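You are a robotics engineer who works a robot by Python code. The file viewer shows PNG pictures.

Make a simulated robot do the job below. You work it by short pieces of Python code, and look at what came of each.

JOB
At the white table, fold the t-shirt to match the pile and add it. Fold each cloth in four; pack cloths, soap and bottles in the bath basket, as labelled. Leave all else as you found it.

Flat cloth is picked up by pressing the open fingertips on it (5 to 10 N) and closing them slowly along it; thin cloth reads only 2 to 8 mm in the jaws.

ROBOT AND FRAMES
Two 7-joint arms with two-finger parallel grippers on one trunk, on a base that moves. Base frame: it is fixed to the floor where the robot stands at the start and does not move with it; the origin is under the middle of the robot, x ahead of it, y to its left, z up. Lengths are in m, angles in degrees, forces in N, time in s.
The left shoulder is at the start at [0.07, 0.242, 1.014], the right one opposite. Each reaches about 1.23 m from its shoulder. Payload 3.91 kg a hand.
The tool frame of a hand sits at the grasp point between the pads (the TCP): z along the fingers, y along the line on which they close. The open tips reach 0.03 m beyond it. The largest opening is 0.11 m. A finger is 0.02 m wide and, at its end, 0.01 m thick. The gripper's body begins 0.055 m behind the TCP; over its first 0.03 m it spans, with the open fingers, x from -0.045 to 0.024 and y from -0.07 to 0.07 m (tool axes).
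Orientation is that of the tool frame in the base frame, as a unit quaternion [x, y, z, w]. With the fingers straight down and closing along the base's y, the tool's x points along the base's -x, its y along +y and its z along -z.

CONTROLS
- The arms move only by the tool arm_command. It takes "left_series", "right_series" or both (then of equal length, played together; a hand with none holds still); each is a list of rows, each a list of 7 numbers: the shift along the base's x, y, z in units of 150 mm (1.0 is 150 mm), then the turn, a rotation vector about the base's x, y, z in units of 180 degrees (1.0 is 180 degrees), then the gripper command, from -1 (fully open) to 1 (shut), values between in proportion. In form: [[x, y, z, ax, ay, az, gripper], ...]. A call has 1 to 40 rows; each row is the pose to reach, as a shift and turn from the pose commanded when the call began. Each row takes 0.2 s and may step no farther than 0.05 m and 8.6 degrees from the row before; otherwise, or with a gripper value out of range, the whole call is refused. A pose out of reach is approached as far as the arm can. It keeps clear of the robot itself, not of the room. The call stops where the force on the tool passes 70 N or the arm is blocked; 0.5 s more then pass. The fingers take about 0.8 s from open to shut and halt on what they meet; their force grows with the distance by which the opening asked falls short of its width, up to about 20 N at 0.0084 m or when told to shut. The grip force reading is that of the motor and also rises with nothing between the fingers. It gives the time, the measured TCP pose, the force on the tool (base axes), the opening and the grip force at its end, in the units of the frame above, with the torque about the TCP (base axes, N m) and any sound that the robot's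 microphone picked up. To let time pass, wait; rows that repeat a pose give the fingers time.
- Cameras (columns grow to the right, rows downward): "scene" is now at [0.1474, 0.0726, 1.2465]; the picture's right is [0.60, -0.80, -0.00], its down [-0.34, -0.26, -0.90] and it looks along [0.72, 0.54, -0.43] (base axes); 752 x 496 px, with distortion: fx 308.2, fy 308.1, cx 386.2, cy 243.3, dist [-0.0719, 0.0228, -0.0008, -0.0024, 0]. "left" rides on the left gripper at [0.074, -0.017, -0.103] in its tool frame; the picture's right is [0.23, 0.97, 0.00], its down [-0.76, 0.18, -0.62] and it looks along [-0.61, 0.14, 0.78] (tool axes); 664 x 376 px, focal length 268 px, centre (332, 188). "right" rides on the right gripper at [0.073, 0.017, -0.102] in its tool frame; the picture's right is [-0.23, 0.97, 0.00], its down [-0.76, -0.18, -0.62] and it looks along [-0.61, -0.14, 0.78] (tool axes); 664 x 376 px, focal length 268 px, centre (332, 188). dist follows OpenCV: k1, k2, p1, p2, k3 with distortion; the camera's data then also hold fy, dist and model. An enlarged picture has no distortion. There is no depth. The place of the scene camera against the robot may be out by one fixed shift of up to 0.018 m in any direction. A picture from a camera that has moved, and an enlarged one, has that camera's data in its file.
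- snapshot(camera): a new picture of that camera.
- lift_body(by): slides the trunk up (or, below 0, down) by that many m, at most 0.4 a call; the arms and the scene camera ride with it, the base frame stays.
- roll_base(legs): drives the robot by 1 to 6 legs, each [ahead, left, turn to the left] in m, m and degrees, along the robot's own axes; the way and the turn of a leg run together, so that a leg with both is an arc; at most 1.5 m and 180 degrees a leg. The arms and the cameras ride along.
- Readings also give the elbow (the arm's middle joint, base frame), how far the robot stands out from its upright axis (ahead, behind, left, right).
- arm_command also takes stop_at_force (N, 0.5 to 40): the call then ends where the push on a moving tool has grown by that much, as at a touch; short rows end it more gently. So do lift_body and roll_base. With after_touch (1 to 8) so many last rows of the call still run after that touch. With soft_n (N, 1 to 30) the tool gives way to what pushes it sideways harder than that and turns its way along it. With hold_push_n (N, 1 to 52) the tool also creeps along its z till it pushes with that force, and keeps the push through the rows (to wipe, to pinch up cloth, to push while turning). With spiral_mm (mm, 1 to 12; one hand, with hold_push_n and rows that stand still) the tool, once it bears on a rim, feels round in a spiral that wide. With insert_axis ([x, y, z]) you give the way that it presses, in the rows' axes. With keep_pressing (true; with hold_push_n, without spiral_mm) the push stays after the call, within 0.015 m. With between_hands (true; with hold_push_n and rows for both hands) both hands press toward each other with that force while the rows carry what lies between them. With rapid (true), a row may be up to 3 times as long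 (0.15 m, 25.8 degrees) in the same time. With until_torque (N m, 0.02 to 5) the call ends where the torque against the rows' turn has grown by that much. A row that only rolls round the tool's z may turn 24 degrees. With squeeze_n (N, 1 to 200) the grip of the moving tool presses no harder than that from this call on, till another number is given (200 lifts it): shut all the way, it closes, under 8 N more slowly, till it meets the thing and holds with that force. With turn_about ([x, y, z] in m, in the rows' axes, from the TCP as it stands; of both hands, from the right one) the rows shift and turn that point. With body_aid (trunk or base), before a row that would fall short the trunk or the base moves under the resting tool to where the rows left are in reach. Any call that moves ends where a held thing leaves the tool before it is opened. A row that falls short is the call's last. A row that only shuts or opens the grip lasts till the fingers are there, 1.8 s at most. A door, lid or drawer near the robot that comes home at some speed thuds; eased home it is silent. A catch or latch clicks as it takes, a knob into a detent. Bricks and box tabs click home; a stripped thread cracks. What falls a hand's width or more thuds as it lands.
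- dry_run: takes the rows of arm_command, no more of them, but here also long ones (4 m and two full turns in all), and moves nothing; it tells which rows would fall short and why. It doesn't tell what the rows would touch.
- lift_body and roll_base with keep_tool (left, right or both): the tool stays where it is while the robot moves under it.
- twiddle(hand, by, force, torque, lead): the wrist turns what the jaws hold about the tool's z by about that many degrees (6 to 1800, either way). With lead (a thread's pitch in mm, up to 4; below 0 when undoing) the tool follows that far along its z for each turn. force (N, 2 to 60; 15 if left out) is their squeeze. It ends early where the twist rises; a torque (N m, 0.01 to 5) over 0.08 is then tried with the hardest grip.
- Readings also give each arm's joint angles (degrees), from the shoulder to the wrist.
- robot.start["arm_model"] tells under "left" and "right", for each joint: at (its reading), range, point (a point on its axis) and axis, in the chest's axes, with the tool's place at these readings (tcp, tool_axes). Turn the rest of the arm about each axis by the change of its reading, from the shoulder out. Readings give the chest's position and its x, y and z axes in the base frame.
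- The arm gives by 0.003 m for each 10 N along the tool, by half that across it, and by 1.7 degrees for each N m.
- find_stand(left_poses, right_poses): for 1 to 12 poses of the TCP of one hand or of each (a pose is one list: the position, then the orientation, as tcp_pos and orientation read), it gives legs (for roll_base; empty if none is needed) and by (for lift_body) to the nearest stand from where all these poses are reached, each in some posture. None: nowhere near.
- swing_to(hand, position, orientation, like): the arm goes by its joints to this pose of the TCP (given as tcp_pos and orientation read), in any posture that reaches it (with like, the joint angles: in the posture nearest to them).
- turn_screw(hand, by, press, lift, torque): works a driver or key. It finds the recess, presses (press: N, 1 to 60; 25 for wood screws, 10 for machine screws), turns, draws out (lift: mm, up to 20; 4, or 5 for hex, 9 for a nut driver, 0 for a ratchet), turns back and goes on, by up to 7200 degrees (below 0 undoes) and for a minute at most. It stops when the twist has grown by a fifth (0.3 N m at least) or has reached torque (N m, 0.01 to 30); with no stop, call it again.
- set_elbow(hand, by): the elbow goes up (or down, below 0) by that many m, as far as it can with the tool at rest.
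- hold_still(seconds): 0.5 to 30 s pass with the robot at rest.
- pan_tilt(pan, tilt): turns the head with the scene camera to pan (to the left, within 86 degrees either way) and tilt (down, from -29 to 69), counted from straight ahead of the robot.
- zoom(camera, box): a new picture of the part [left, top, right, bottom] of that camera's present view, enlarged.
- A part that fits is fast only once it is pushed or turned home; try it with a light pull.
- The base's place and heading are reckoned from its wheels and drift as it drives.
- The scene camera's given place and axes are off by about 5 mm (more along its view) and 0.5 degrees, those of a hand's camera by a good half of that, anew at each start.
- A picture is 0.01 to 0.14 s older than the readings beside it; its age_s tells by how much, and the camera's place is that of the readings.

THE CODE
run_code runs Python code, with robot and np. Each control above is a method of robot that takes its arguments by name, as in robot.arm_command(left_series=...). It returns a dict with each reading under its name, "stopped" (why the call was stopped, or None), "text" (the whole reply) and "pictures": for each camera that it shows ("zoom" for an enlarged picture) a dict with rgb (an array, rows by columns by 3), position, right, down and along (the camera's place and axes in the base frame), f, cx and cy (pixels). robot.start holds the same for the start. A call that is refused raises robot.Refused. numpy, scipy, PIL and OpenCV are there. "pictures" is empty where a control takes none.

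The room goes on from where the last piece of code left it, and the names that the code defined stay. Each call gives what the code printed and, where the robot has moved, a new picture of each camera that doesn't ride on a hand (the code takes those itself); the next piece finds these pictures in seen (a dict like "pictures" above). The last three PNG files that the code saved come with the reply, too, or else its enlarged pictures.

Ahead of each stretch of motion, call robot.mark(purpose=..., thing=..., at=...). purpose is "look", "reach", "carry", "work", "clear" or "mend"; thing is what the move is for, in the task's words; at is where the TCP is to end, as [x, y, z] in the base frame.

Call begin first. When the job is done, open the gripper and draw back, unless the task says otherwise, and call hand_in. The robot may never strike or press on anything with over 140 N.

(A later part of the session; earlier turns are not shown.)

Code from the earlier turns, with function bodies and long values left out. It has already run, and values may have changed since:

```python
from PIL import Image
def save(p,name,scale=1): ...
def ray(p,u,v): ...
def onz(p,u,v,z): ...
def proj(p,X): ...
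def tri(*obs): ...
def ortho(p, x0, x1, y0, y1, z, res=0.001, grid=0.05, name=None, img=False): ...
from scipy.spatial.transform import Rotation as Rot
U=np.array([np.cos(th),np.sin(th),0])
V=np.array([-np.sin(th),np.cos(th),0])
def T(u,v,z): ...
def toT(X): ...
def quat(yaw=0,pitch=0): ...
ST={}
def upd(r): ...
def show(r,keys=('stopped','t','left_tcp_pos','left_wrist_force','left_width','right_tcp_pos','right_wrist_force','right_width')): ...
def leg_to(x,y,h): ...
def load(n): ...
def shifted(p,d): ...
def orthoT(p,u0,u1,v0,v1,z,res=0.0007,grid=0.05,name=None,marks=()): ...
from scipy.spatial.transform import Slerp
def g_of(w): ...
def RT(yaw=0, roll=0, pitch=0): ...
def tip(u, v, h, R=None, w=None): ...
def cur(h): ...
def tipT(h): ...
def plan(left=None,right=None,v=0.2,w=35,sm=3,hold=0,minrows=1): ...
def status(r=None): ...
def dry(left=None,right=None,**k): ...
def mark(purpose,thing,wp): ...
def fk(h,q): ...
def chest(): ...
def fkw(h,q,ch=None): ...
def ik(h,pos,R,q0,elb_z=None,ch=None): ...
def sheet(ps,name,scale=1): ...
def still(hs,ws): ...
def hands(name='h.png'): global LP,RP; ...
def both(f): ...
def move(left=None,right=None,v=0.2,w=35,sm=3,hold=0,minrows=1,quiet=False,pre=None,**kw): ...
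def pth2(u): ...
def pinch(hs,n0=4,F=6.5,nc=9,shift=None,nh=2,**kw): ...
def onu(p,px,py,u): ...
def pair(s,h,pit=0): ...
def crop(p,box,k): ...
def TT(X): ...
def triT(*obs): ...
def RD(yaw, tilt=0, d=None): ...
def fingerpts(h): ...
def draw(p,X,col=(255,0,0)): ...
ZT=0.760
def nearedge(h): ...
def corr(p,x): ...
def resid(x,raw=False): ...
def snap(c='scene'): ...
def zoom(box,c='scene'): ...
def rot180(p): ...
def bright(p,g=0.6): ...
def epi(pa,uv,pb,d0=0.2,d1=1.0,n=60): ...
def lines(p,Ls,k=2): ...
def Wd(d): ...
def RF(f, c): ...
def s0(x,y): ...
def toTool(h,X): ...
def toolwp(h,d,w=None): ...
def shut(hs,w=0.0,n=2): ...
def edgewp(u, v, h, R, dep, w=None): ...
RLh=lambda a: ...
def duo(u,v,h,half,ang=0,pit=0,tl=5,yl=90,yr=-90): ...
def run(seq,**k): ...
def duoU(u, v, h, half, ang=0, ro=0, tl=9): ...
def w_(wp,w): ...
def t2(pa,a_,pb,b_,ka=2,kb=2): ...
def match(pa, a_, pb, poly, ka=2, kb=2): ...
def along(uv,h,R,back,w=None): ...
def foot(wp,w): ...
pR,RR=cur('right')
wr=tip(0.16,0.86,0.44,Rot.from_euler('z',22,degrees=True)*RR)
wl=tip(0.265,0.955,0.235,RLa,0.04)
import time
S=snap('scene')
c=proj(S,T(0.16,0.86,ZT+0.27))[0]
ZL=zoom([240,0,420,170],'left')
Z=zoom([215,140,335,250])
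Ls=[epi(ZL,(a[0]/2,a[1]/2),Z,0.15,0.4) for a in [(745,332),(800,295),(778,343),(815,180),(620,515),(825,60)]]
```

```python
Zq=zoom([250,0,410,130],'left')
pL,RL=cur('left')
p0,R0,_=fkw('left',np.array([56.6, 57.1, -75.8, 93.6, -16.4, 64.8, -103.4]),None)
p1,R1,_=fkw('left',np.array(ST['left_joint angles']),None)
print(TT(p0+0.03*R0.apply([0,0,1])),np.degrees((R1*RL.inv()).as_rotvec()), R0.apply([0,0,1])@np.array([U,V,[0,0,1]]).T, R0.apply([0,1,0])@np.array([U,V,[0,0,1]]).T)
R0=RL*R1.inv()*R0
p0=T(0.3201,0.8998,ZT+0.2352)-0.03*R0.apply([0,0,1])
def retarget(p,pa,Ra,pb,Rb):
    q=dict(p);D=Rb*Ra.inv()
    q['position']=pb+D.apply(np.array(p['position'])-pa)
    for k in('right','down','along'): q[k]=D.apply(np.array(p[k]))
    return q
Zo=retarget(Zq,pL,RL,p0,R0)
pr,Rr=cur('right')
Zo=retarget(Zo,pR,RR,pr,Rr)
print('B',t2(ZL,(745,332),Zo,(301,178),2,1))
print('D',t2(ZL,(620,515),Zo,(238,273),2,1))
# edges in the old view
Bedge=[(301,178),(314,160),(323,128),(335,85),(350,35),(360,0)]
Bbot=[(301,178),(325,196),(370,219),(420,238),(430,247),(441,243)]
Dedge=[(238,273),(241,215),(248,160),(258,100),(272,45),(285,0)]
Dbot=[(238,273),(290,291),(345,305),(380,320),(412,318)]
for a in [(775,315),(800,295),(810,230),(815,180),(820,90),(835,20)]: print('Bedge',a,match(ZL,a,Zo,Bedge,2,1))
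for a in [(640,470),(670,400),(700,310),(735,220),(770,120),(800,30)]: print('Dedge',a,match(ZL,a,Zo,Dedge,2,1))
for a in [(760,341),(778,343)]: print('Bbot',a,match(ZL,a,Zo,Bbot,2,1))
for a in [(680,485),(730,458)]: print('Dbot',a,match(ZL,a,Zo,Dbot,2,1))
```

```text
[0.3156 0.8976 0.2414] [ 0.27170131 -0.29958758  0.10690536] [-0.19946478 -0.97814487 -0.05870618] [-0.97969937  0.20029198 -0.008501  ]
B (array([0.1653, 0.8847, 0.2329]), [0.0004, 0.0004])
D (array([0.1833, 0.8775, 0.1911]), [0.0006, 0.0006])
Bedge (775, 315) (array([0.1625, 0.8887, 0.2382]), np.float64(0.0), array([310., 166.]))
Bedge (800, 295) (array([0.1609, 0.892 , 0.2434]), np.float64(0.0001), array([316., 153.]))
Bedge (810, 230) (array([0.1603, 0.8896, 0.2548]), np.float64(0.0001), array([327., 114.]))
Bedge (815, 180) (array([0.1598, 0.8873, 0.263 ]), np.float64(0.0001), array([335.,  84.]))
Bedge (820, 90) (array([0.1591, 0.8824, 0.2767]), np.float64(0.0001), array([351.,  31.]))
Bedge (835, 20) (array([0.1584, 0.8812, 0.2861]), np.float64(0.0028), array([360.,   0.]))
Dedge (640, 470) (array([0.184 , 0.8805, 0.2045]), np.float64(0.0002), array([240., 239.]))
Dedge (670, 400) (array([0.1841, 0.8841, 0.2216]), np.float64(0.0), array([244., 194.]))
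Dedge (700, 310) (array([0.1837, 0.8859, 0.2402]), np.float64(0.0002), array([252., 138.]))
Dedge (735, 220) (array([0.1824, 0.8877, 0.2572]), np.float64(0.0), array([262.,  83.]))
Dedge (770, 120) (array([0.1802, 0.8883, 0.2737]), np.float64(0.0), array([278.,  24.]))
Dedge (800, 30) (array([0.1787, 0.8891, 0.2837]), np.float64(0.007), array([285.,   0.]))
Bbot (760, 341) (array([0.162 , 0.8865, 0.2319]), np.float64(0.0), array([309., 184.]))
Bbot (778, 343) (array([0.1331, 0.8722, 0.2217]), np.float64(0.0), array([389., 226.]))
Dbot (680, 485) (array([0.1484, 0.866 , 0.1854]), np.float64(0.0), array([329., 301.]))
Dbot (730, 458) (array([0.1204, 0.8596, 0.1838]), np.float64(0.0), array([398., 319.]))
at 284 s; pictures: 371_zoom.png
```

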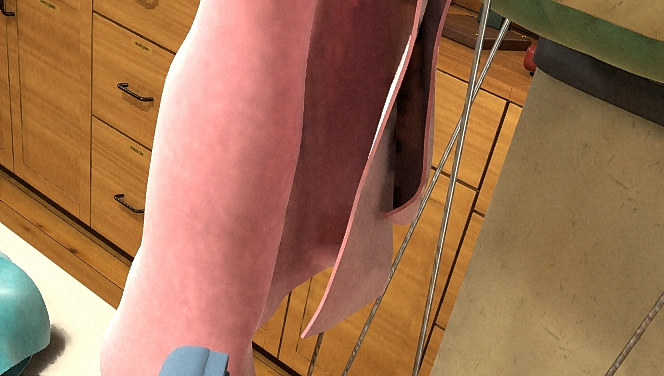

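```python
status()
pL,RL=cur('left')
zt=np.array([RL.apply([0,0,1])@x for x in (U,V,[0,0,1])]); yt=np.array([RL.apply([0,1,0])@x for x in (U,V,[0,0,1])])
wB=0.028
gapc=np.array([0.1724,0.8882,0.2485])
mid=gapc+(wB/2+0.005)*yt
print(zt,yt,mid)
pre_=mid-0.022*zt
wl=tip(*pre_,RL,wB)
print(pre_)
mark('reach','second corner of the pink cloth',tip(*(mid+0.035*zt),RL,wB))
r=move(left=[wl],v=0.1,sm=3)
time.sleep(0.5)
ZL=zoom([240,20,420,190],'left')
Bp=[T(*x[:2],ZT+x[2]) for x in [(0.1653,0.8847,0.2329),(0.1609,0.892,0.2434),(0.1603,0.8896,0.2548),(0.1591,0.8824,0.2767)]]
Dp=[T(*x[:2],ZT+x[2]) for x in [(0.1841,0.8841,0.2216),(0.1837,0.8859,0.2402),(0.1824,0.8877,0.2572),(0.1802,0.8883,0.2737)]]
Ls=[np.array(Bp),np.array(Dp)]+foot((cur('left')[0],RL,0),ST['left_width'])+foot(toolwp('left',[0,0,0.032]),ST['left_width'])
Image.fromarray(lines(bright(ZL,0.7),Ls)).save('a.png')
Z=zoom([205,140,325,250]); save(bright(Z,0.7),'b.png',1.5)
```

```text
left tip [0.265  0.9557 0.2351] F [0.1, 0.1, -0.1] w 0.0418 gf 0.1 q [62.4, 51.3, -80.1, 84.5, -24.2, 103.1, -105.0] elb [-0.    1.34  1.15]
right tip [0.1598 0.8596 0.4397] F [-0.3, -2.5, -1.1] w 0.0022 gf 17.2 q [111.7, 12.3, -96.6, 118.2, -85.9, 83.5, -166.8] elb [0.17 0.37 1.51]
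[-0.74807891 -0.65954824 -0.07330796] [-0.66142193  0.75001203  0.00172809] [0.15983298 0.90245023 0.24853283]
[0.17629072 0.91696029 0.25014561]
left tip [0.1766 0.9162 0.25  ] F [0.0, 0.2, -0.5] w 0.0277 gf 0.2 q [60.7, 56.6, -81.1, 99.6, -23.9, 93.4, -103.2] elb [-0.04  1.37  1.16]
right tip [0.1604 0.8598 0.4399] F [0.8, -2.1, -0.9] w 0.0022 gf 16.8 q [111.7, 12.3, -96.6, 118.1, -85.9, 83.5, -166.9] elb [0.17 0.37 1.5 ]
at 287 s; pictures: scene, a.png, b.png
```

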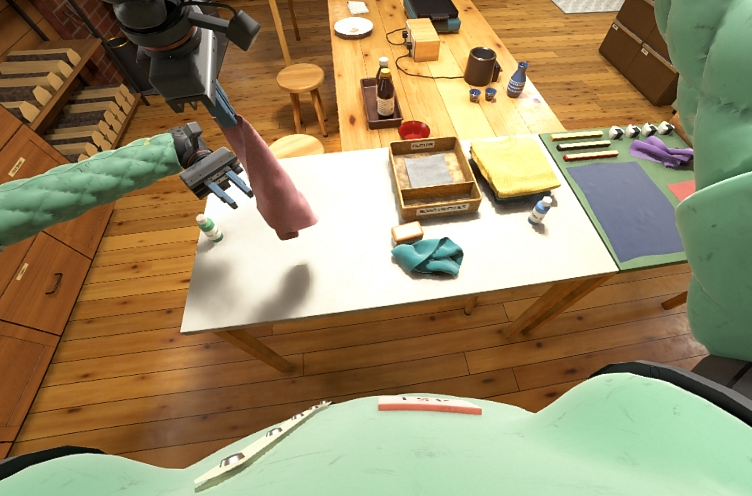

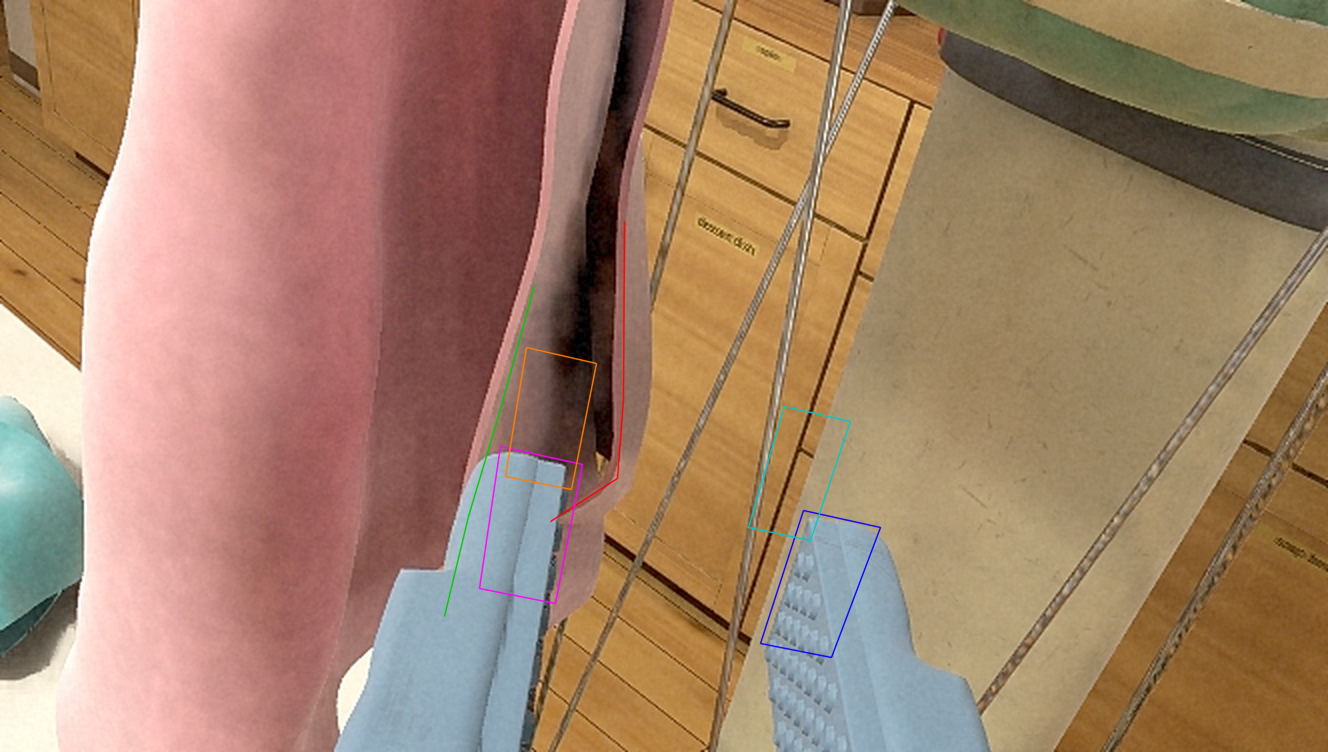

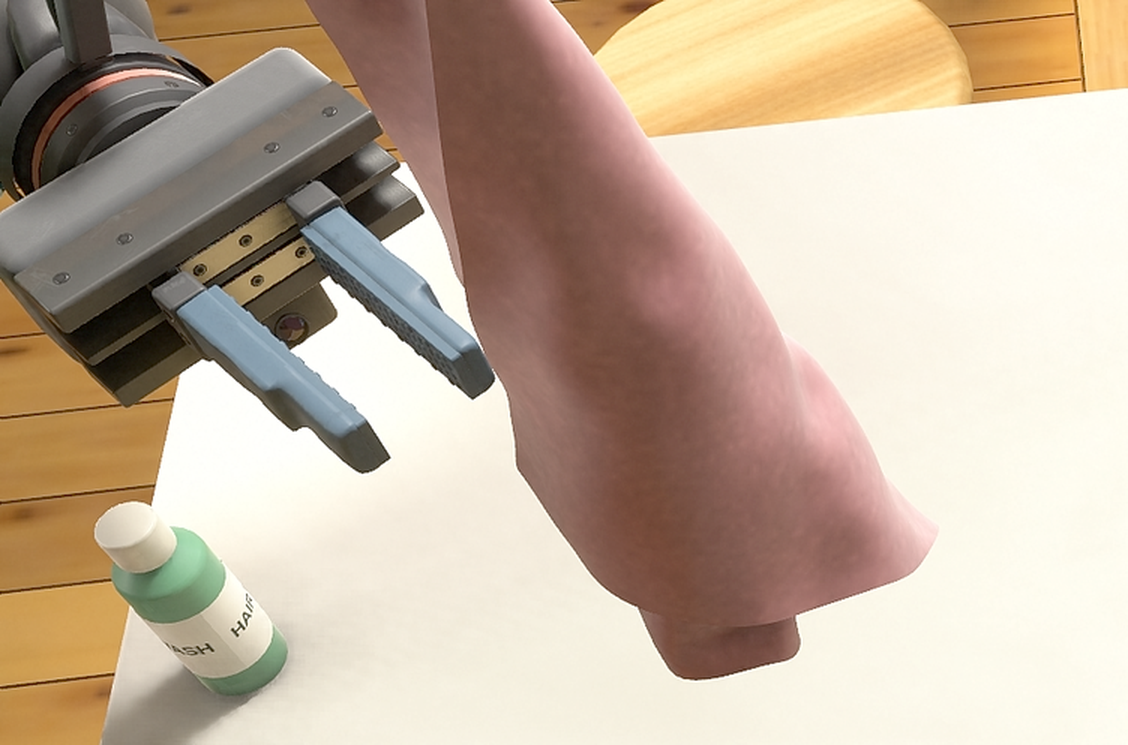

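```python
wl=toolwp('left',[0.002,0.0005,0.061],wB)
r=move(left=[wl],v=0.05,sm=2)
time.sleep(0.5)
ZL=zoom([240,50,420,220],'left')
Ls=foot((cur('left')[0],RL,0),ST['left_width'])
Image.fromarray(lines(bright(ZL,0.7),Ls)).save('a.png')
Z=zoom([215,140,335,250]); save(bright(Z,0.7),'b.png',1.5)
```

```text
left tip [0.1305 0.8767 0.2475] F [-0.1, 0.2, -0.3] w 0.0277 gf 0.1 q [58.5, 57.0, -80.9, 106.5, -25.4, 87.1, -101.8] elb [-0.05  1.37  1.15]
right tip [0.1602 0.8598 0.4399] F [0.3, -2.3, -0.8] w 0.0022 gf 16.8 q [111.7, 12.3, -96.6, 118.0, -85.9, 83.5, -166.9] elb [0.17 0.37 1.5 ]
at 290 s; pictures: scene, a.png, b.png
```

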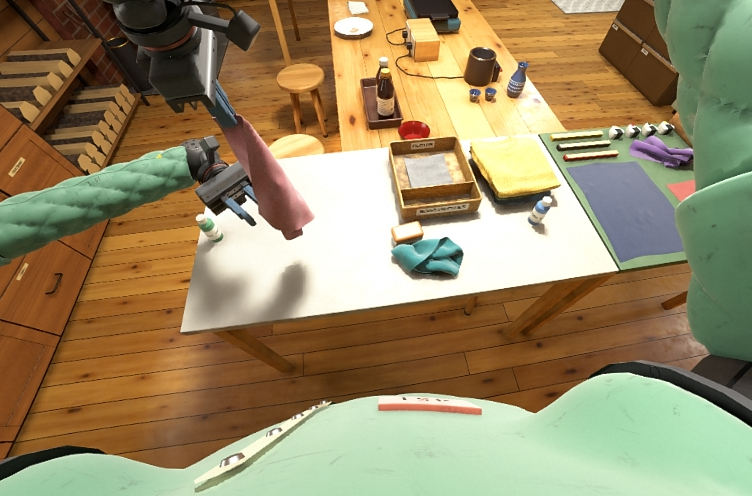

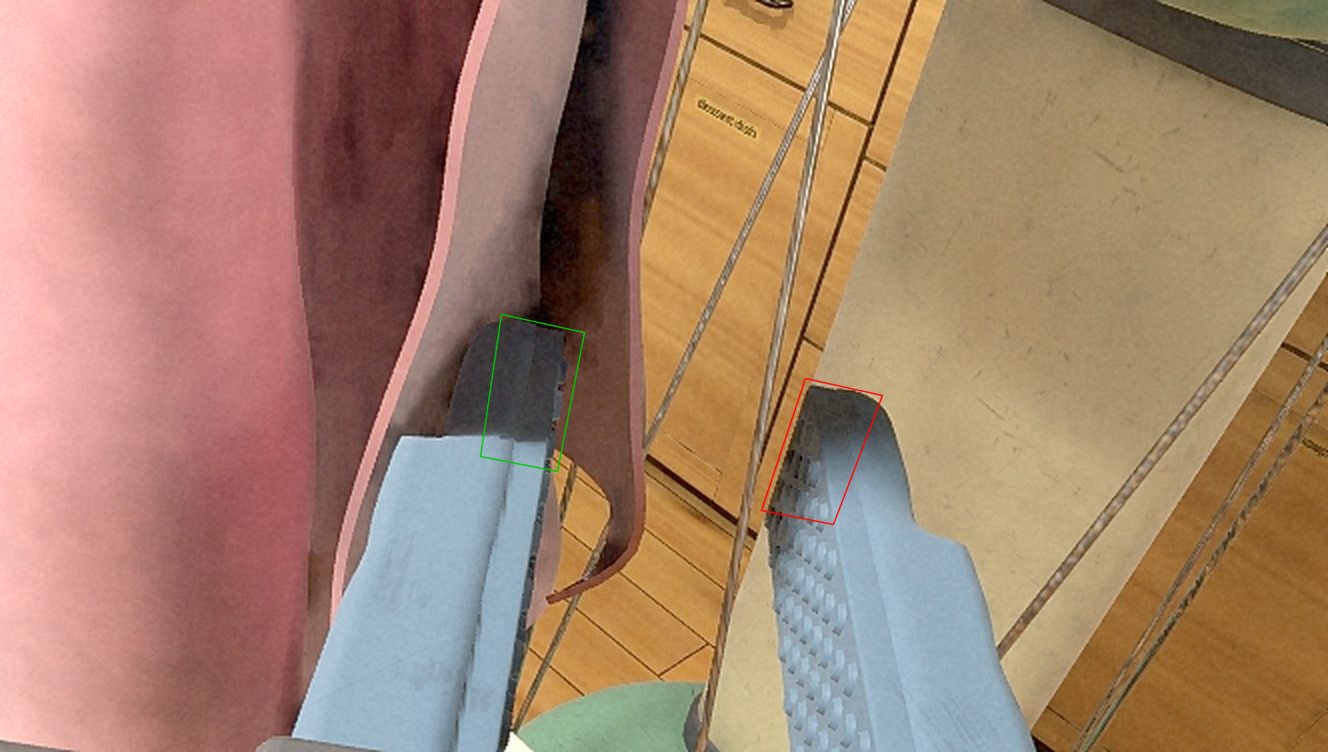

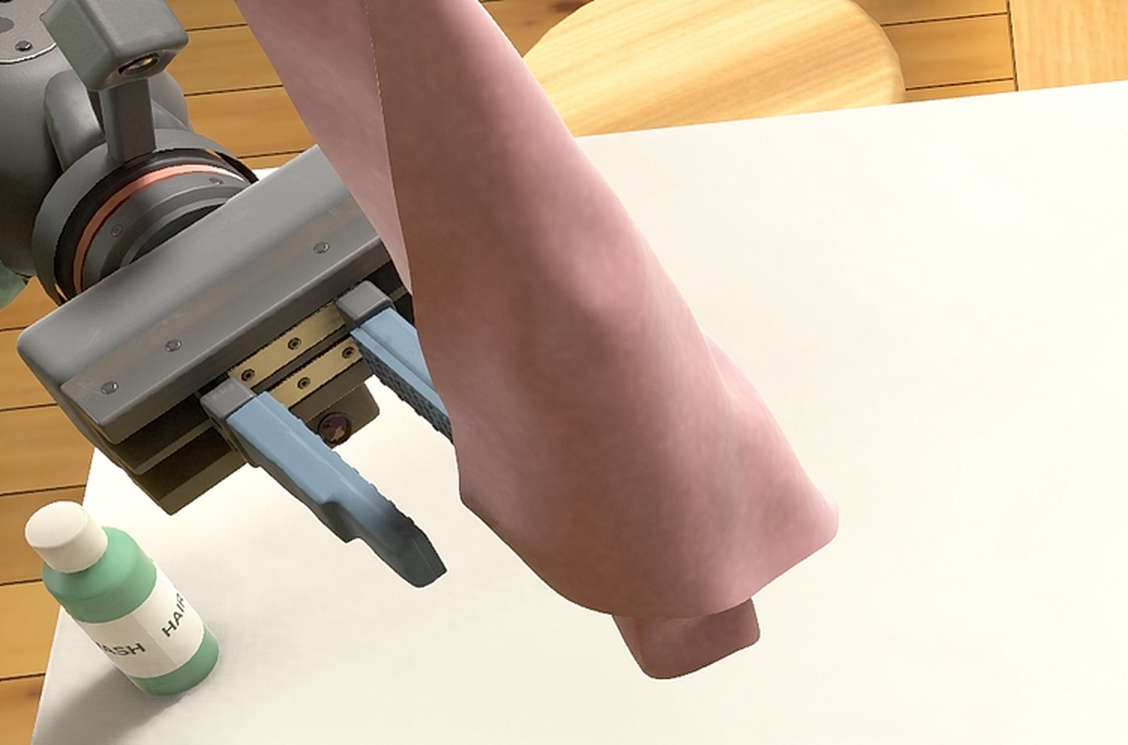

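```python
X,e=tri((ZL,640/2,535/2),(Z,462/1.5,497/1.5)); print(toTool('left',X),e)
dep=-toTool('left',X)[2]
extra=float(np.clip(0.026-dep,0,0.008))
r=move(left=[toolwp('left',[0,-0.005,extra],0.0)],v=0.05,sm=2,minrows=3,hold=2)
ZL=zoom([240,50,420,220],'left'); save(bright(ZL,0.7),'a.png',1.5)
```

```text
[-0.0057 -0.0035 -0.0174] [0.0002, 0.0002]
left tip [0.1278 0.8677 0.2469] F [-0.2, 0.0, -0.5] w 0.0022 gf 19.5 q [59.0, 56.6, -81.7, 107.0, -25.5, 86.0, -101.8] elb [-0.05  1.37  1.15]
right tip [0.1601 0.8599 0.4399] F [-0.2, -1.7, -0.9] w 0.0022 gf 17.2 q [111.7, 12.3, -96.6, 118.1, -85.9, 83.5, -166.9] elb [0.17 0.37 1.5 ]
at 291 s; pictures: scene, a.png
```

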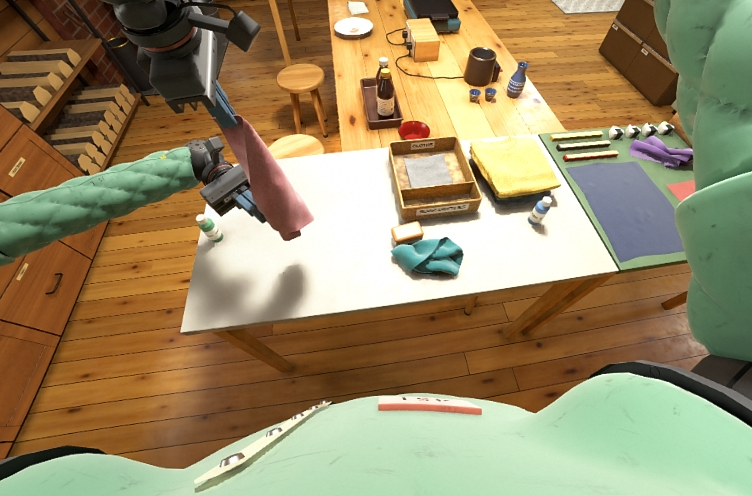

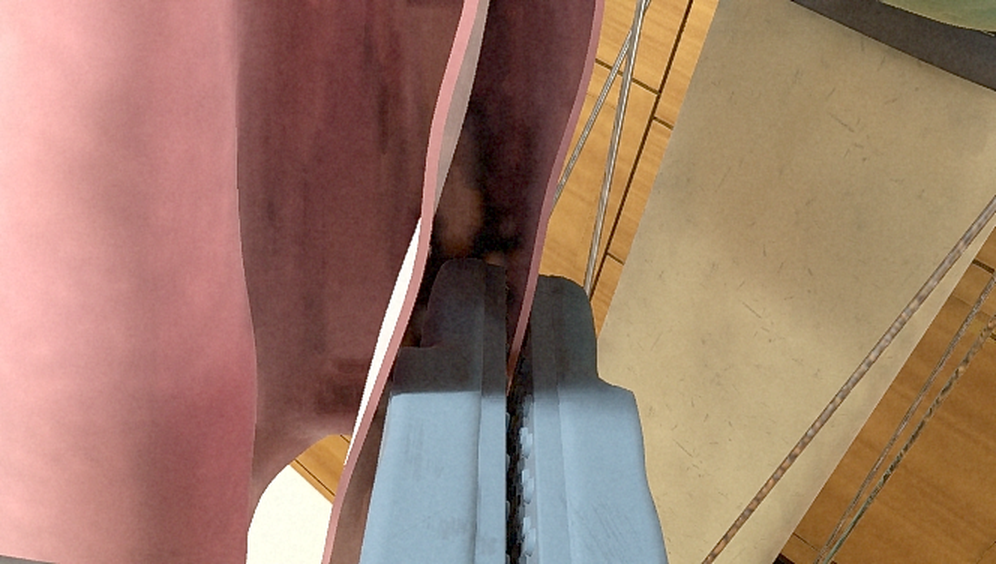

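```python
pL,RL=cur('left');pr,Rr=cur('right')
gl=TT(pL+0.007*RL.apply([0,0,1]));gr=TT(pr+0.010*Rr.apply([0,0,1]))
print(gl,gr,np.linalg.norm(gl-gr))
xr=Rr.apply([1,0,0]);print('yaw right',np.degrees(np.arctan2(-(xr@V),-(xr@U))), Rr.apply([0,0,1]))
yaw0=np.degrees(np.arctan2(-(xr@V),-(xr@U)))
def unw(s,d1=0.205,m1=np.array([0.39,0.82,0.355]),tl=8):
    m0=(gl+gr)/2; m=m0+(m1-m0)*s; m[2]+=0.025*np.sin(np.pi*s)
    e0=(gr-gl)/np.linalg.norm(gr-gl); e1=np.array([0,-1.,0])
    e=Rot.from_rotvec(np.cross(e0,e1)/np.linalg.norm(np.cross(e0,e1))*np.arccos(e0@e1)*s).apply(e0)
    d=np.linalg.norm(gr-gl)*(1-s)+d1*s-0.012*np.sin(np.pi*s)
    l=m-e*d/2;r_=m+e*d/2
    RLe=RD(90,tl,(0,-1))
    Rl=Slerp([0,1],Rot.concatenate([RL,RLe]))(s)
    Rz0=Rr*RT(yaw0).inv()
    Rr_=Slerp([0,1],Rot.concatenate([Rz0,RD(0,tl,(0,1))*RT(0).inv()]))(s)*RT(yaw0+(-90-yaw0)*s)
    return edgewp(*l,Rl,0.023),edgewp(*r_,Rr_,0.02)
seq=[unw(s) for s in np.linspace(0,1,7)[1:]]
for a,b in seq:
    ca=a[0]+a[1].apply([0.08,-0.017,-0.103]);cb=b[0]+b[1].apply([0.08,0.017,-0.103])
    print(TT(a[0]),TT(b[0]),'cams',np.linalg.norm(ca-cb).round(3),'camL-tipR',np.linalg.norm(ca-b[0]).round(3))
dry(left=[a for a,b in seq],right=[b for a,b in seq],v=0.12,w=36)
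```

```text
[0.1451 0.8829 0.2486] [0.1553 0.8604 0.4593] 0.21214330062483708
yaw right 91.45110352159477 [ 0.24330839  0.02138634 -0.96971318]
[0.1901 0.9031 0.2725] [0.1928 0.8279 0.4726] cams 0.292 camL-tipR 0.164
[0.2298 0.9151 0.2969] [0.2325 0.7983 0.4683] cams 0.265 camL-tipR 0.16
[0.2697 0.9233 0.3186] [0.2721 0.7722 0.455 ] cams 0.222 camL-tipR 0.16
[0.3096 0.9277 0.3359] [0.3115 0.7494 0.4324] cams 0.167 camL-tipR 0.165
[0.3497 0.9281 0.3497] [0.3508 0.7304 0.4014] cams 0.11 camL-tipR 0.172
[0.39   0.9235 0.3619] [0.39   0.7161 0.3649] cams 0.078 camL-tipR 0.181
28 rows: right hand would fall short: row 27 (row 27: joint 7 at its end (1 is at the shoulder); short by 0.005 m and 203.0 degrees; another posture of the arm reaches the last pose; with body_aid the robot looks for a place from which the rows are in reach)
at 292 s; pictures: scene
```

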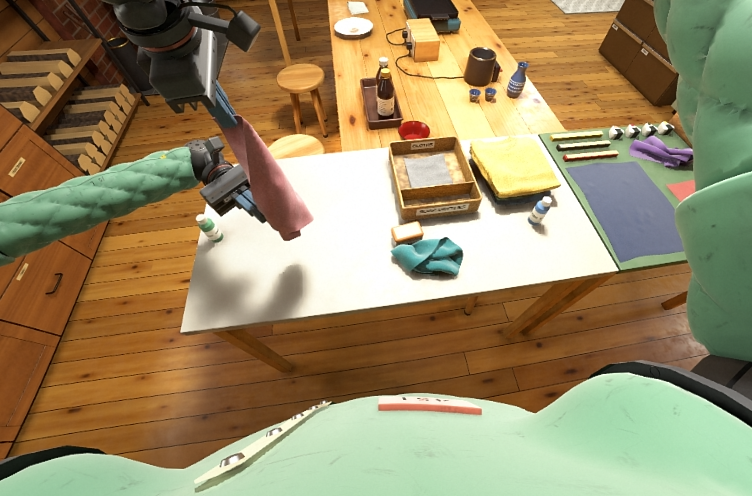

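```python
seq=[unw(s,tl=10) for s in np.linspace(0,0.94,7)[1:]]
mark('work','spread the pink cloth',seq[-1][0])
r=run(seq,v=0.12,w=36,sm=3)
time.sleep(1.0)
S=snap('scene');c=proj(S,T(0.38,0.82,ZT+0.24))[0]; print(c)
Z=zoom([c[0]-110,max(0,c[1]-95),c[0]+110,c[1]+75]); save(bright(Z,0.8),'a.png',1.6); hands()
```

```text
left tip [0.3743 0.9188 0.3284] F [0.6, 0.1, -0.6] w 0.0022 gf 19.9 q [91.4, 51.8, -91.8, 103.6, -79.3, 79.5, -41.4] elb [0.03 1.34 1.32]
right tip [0.376  0.7254 0.3486] F [-0.3, 2.1, 0.5] w 0.0022 gf 17.1 q [103.7, 26.8, -105.3, 99.0, -76.8, 70.4, -32.1] elb [0.15 0.24 1.42]
[294.55537961 134.1721304 ]
at 299 s; pictures: scene, a.png, h.png
```

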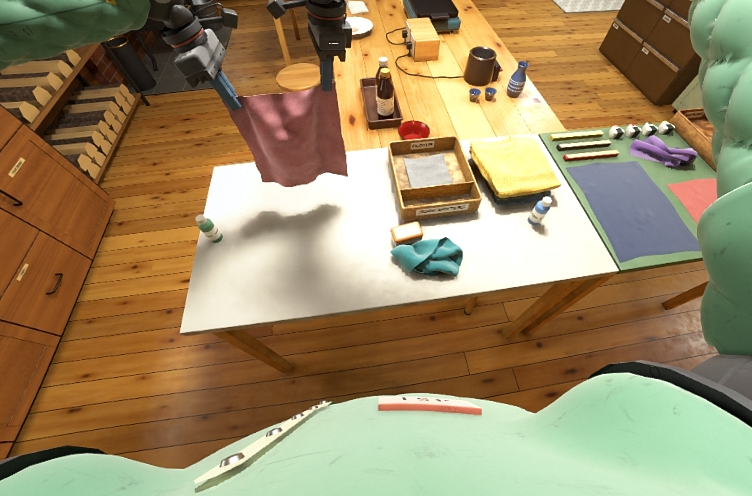

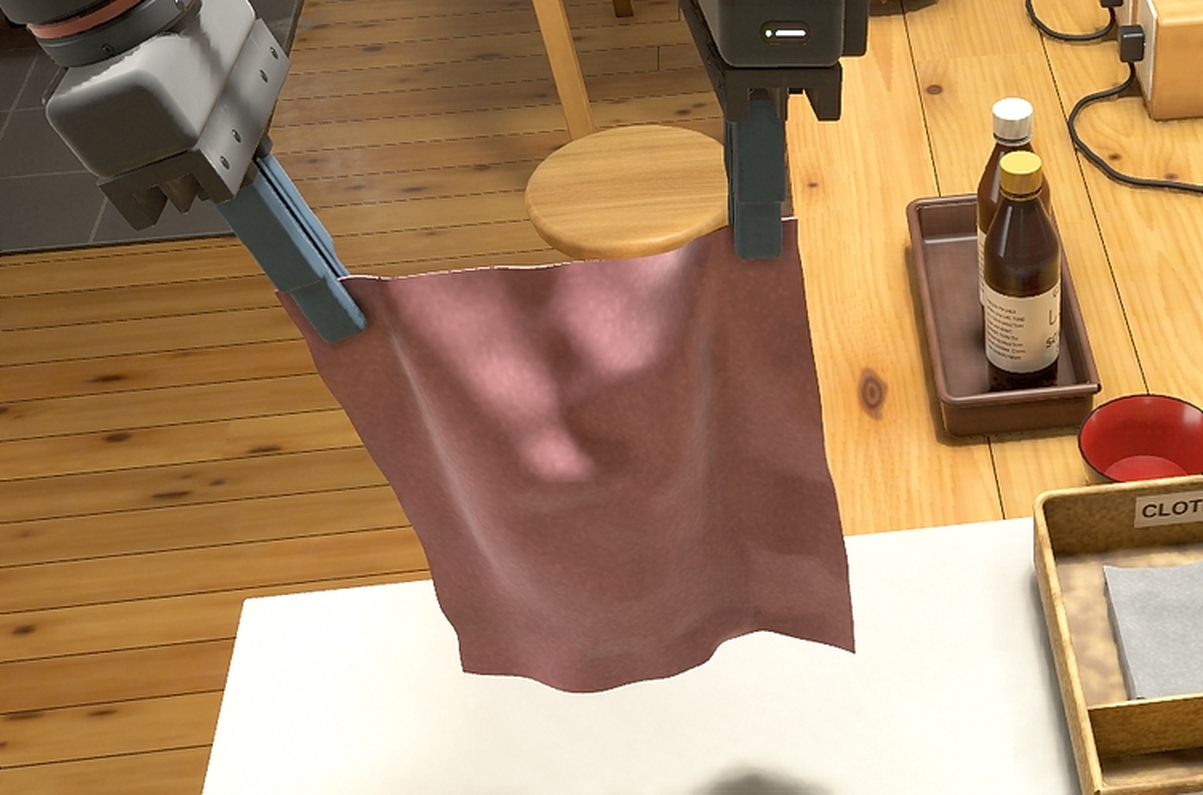

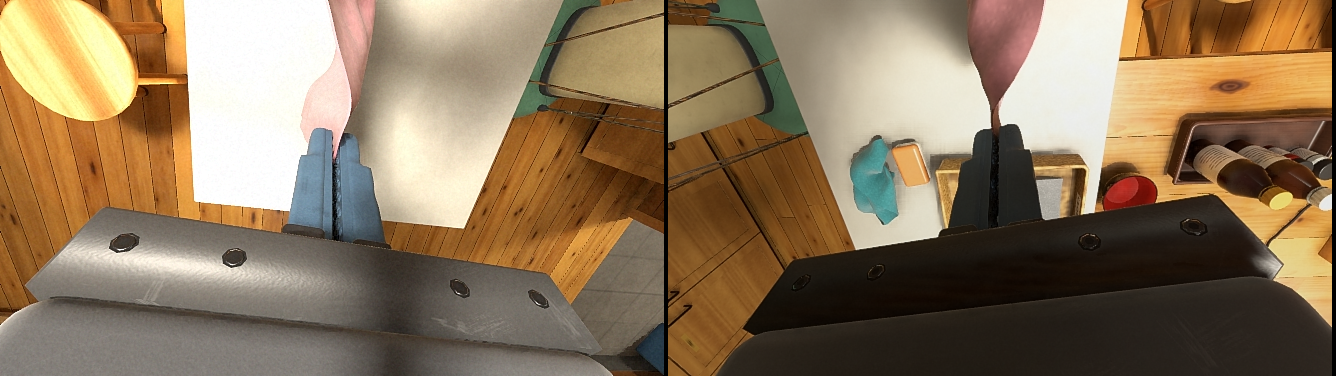

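```python
k=1.6
for nm,px in [('C',(797,220)),('D',(855,653)),('B',(276,292)),('A',(463,672)),('Cin',(730,226)),('Bin',(345,278))]:
    print(nm,onu(Z,px[0]/k,px[1]/k,0.376))
ZL=zoom([250,0,420,180],'left');ZR=zoom([240,0,410,180],'right');sheet([bright(ZL,1.2),bright(ZR,0.7)],'b.png')
import itertools
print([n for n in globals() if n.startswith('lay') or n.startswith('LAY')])
```

```text
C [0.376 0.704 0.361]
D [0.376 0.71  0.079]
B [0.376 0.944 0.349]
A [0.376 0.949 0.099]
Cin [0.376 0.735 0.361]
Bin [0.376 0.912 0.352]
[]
at 300 s; pictures: b.png
```

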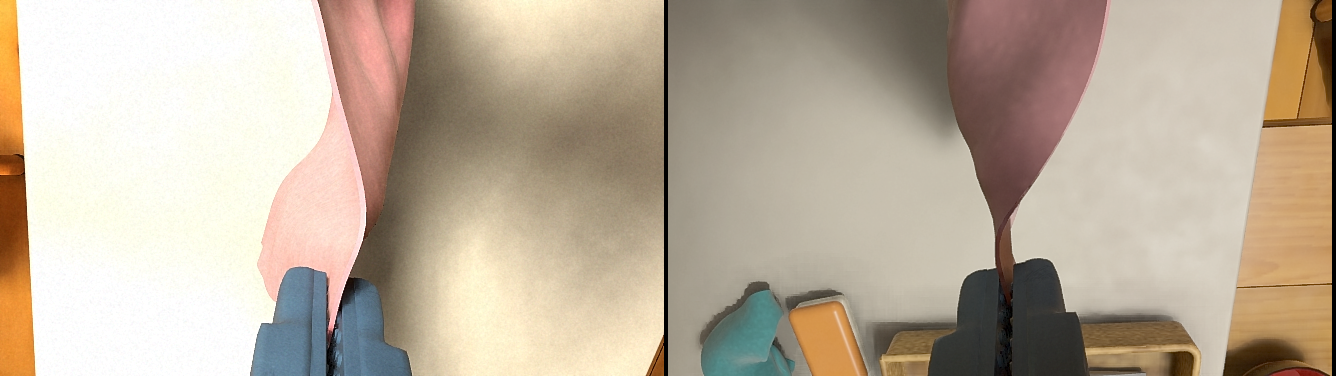

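```python
poly=[(345,278),(400,278),(450,272),(500,267),(540,266),(600,260),(640,254),(680,246),(705,234),(730,226)]
P=[]
for a in [(352,270),(364,220),(358,170),(340,100),(325,50),(316,2)]:
    m=match(ZL,a,Z,poly,1,k);print('L',m);P.append(m[0])
for a in [(440,4),(427,70),(392,140),(352,205),(332,235)]:
    m=match(ZR,a,Z,poly,1,k);print('R',m);P.append(m[0])
P=np.array(P);P=P[np.argsort(-P[:,1])]
P=np.vstack([[0.375,0.912,0.352],P,[0.376,0.735,0.361]])
print(np.linalg.norm(np.diff(P,axis=0),axis=1).sum(),np.linalg.norm(P[0]-P[-1]))
```

```text
L (array([0.3739, 0.9026, 0.3526]), np.float64(0.0001), array([365., 278.]))
L (array([0.3733, 0.892 , 0.352 ]), np.float64(0.0002), array([389., 278.]))
L (array([0.3763, 0.8825, 0.3499]), np.float64(0.0002), array([413., 276.]))
L (array([0.382 , 0.8705, 0.3469]), np.float64(0.0002), array([442., 273.]))
L (array([0.3864, 0.8623, 0.3446]), np.float64(0.0002), array([463., 271.]))
L (array([0.3895, 0.8543, 0.3428]), np.float64(0.0001), array([482., 269.]))
R (array([0.3997, 0.7925, 0.3365]), np.float64(0.0002), array([618., 257.]))
R (array([0.3967, 0.7796, 0.339 ]), np.float64(0.0001), array([644., 253.]))
R (array([0.388 , 0.7654, 0.3456]), np.float64(0.0001), array([671., 248.]))
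R (array([0.3778, 0.7525, 0.3547]), np.float64(0.0), array([694., 239.]))
R (array([0.3729, 0.7468, 0.3595]), np.float64(0.0), array([704., 234.]))
0.1966198823096109 0.17723148704448657
at 300 s; pictures: none, as the robot has not moved
```

```python
hf=0.107
seq=[duo(0.385,0.825,0.29,hf,0,0),duo(0.377,0.825,0.25,hf,0,0),duo(0.343,0.825,0.223,hf,0,3),duo(0.25,0.825,0.135,hf,0,10),duo(0.167,0.825,0.055,hf,0,18),duo(0.118,0.825,0.011,hf,0,24)]
dry(left=[a for a,b in seq],right=[b for a,b in seq],v=0.11,w=25)
```

```text
24 rows: every row is in reach
at 300 s; pictures: scene
```

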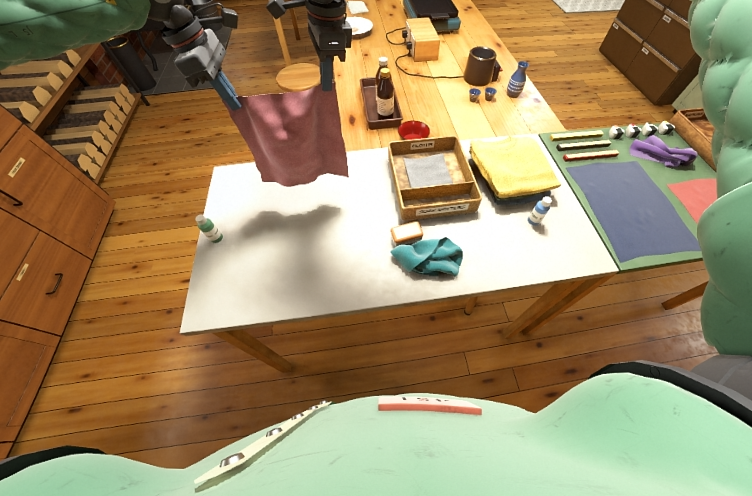

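```python
mark('work','lay the pink cloth flat',seq[-1][1])
r=run(seq,v=0.11,w=25,sm=3)
S=snap('scene');c=proj(S,T(0.24,0.825,ZT))[0]
Z=zoom([c[0]-110,c[1]-75,c[0]+110,c[1]+75]); save(bright(Z,0.8),'a.png',1.6); hands()
```

```text
left tip [0.1178 0.9315 0.0114] F [-0.1, -0.2, 0.0] w 0.0022 gf 20.2 q [64.0, 61.8, -109.9, 132.8, -156.7, 62.8, 0.8] elb [-0.08  1.4   1.17]
right tip [0.1183 0.7179 0.011 ] F [-0.5, 2.2, 0.1] w 0.0022 gf 17.1 q [81.9, 21.2, -127.1, 125.3, -147.9, 71.1, 32.9] elb [0.17 0.28 1.22]
at 306 s; pictures: scene, a.png, h.png
```

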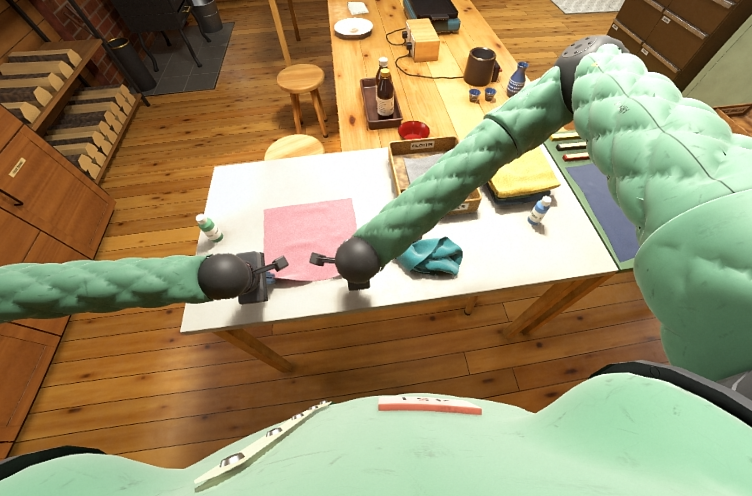

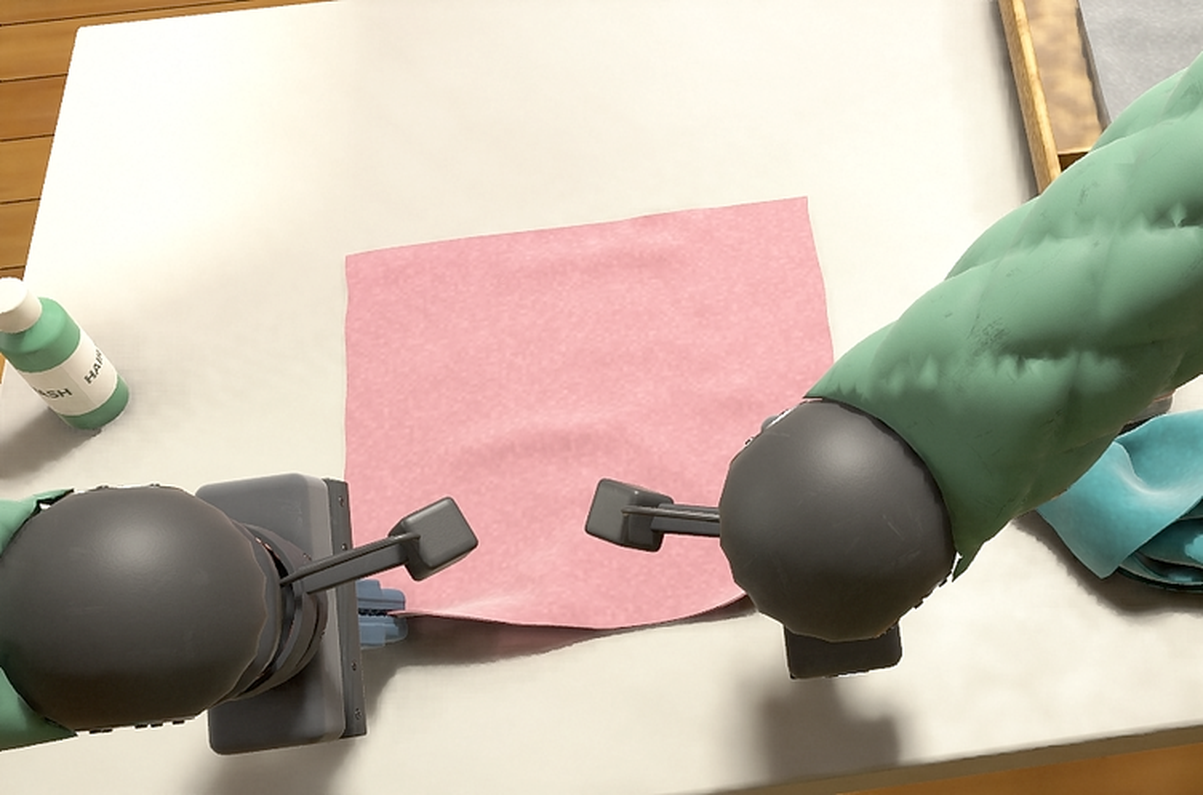

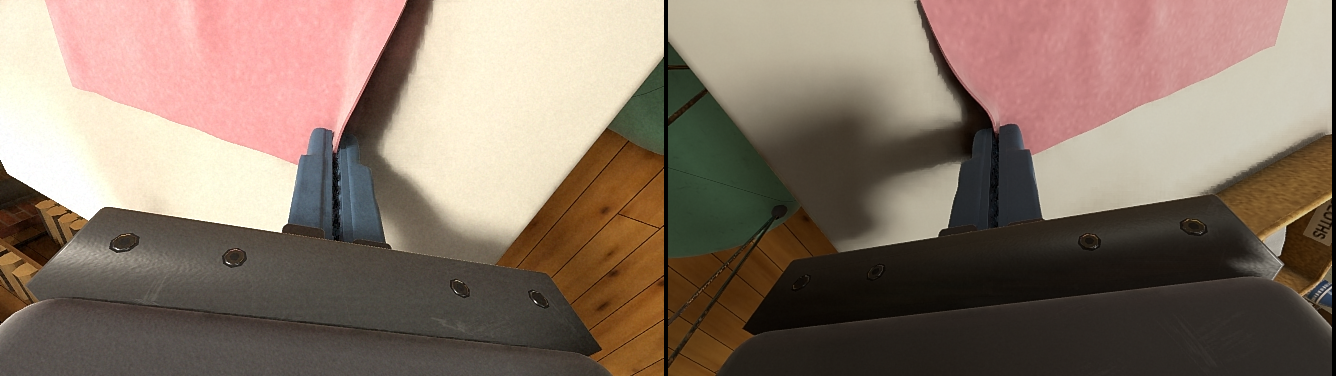

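```python
A_=TT(onz(Z,346/1.6,256/1.6,ZT+0.002));D_=TT(onz(Z,807/1.6,197/1.6,ZT+0.002));print(A_,D_,np.linalg.norm(A_-D_))
um=(A_[0]+D_[0])/2-0.1335; vm=(A_[1]+D_[1])/2
a1,b1=duo(0.106,0.825,0.022,hf,0,24);a2,b2=duo(0.098,0.825,0.052,hf,0,18);a3,b3=duo(um,vm,0.05,0.113,0,0)
mark('reach','mid-line of the pink cloth',b3)
r=move(left=[a1,a2,w_(a3,0.045)],right=[b1,b2,w_(b3,0.045)],v=[0.07,0.1,0.15],pre=0.02)
S=snap('scene');Z=zoom([c[0]-110,c[1]-75,c[0]+110,c[1]+75]); save(bright(Z,0.8),'a.png',1.6); hands()
sheet([orthoT(LP,0.05,0.42,0.80,1.0,ZT+0.002,0.0005),orthoT(RP,0.05,0.42,0.65,0.85,ZT+0.002,0.0005)],'b.png')
```

```text
[0.3581 0.9736 0.002 ] [0.3634 0.7084 0.002 ] 0.26525295474320354
left tip [0.2272 0.9538 0.0504] F [-0.3, -0.1, -0.3] w 0.0439 gf 0.1 q [77.4, 56.8, -107.1, 116.1, -107.7, 64.2, -26.4] elb [-0.01  1.37  1.23]
right tip [0.2266 0.7277 0.0499] F [-0.3, 1.7, 1.0] w 0.0439 gf 0.0 q [89.5, 22.6, -121.2, 109.1, -102.4, 55.2, 0.1] elb [0.18 0.27 1.29]
at 309 s; pictures: scene, a.png, h.png, b.png
```

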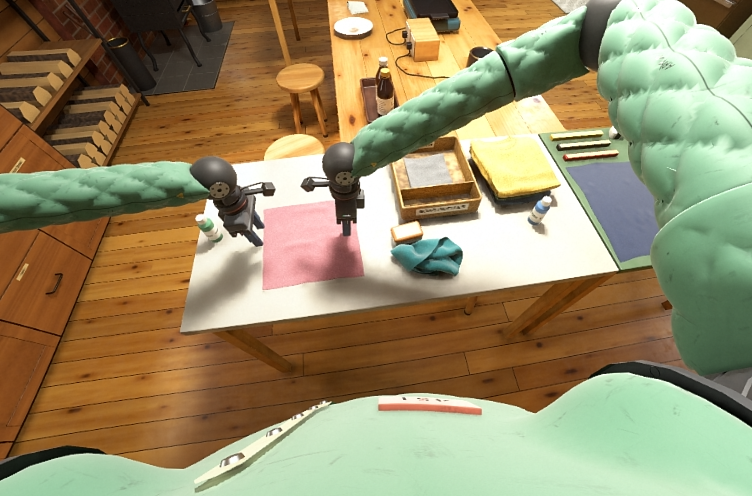

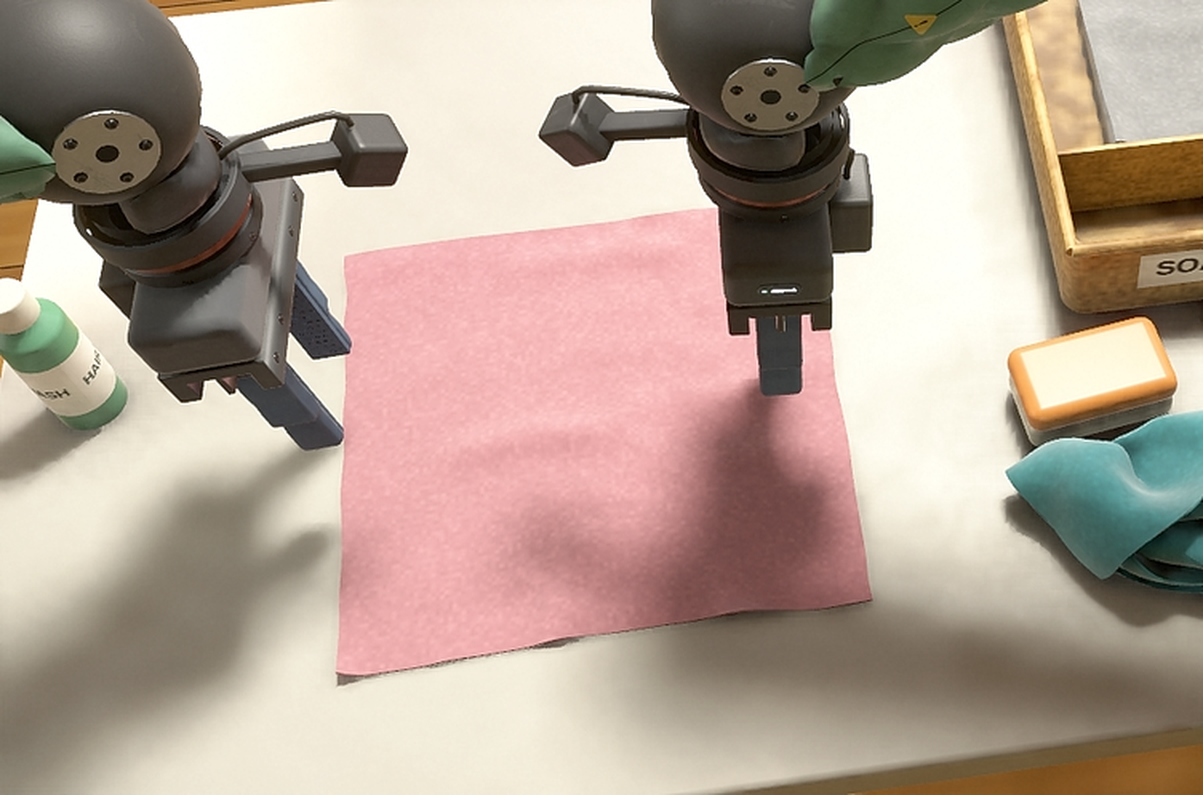

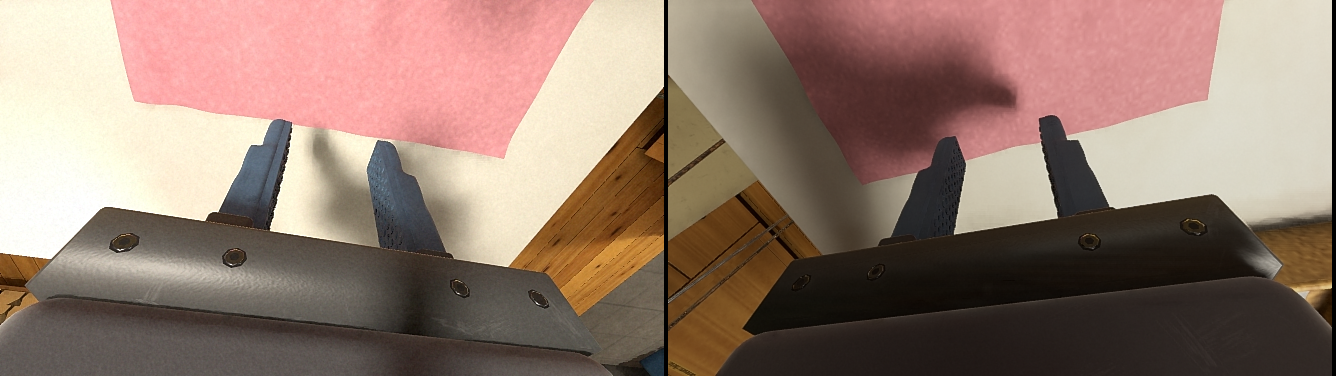

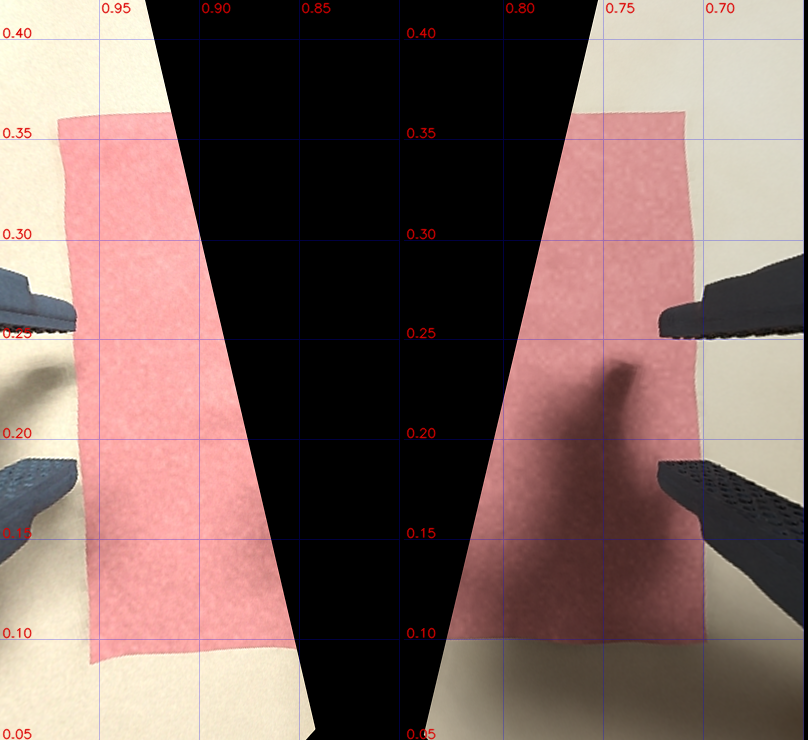

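```python
print(TT(onz(Z,337/1.6,672/1.6,ZT+0.004)),TT(onz(Z,872/1.6,600/1.6,ZT+0.002)))
a,b=duo(0.228,0.833,0.013,0.109,1.1,0)
r=move(left=[a],right=[b],v=0.1,sm=2,quiet=True)
mark('work','pinch the mid-line of the pink cloth',b)
r=pinch(['left','right'],n0=4,F=6,nc=8)
hands()
```

```text
[0.0967 0.9579 0.004 ] [0.0993 0.6965 0.002 ]
left tip [0.2261 0.9407 0.002 ] F [-0.2, 1.0, 6.8] w 0.0025 gf 20.6 q [73.3, 54.1, -107.2, 112.9, -110.7, 61.7, -24.4] elb [-0.    1.35  1.2 ]
right tip [0.2307 0.7253 0.0021] F [0.0, 2.8, 4.2] w 0.0022 gf 19.9 q [85.8, 21.5, -122.2, 105.4, -104.7, 54.1, -2.3] elb [0.18 0.28 1.25]
at 319 s; pictures: scene, h.png
```

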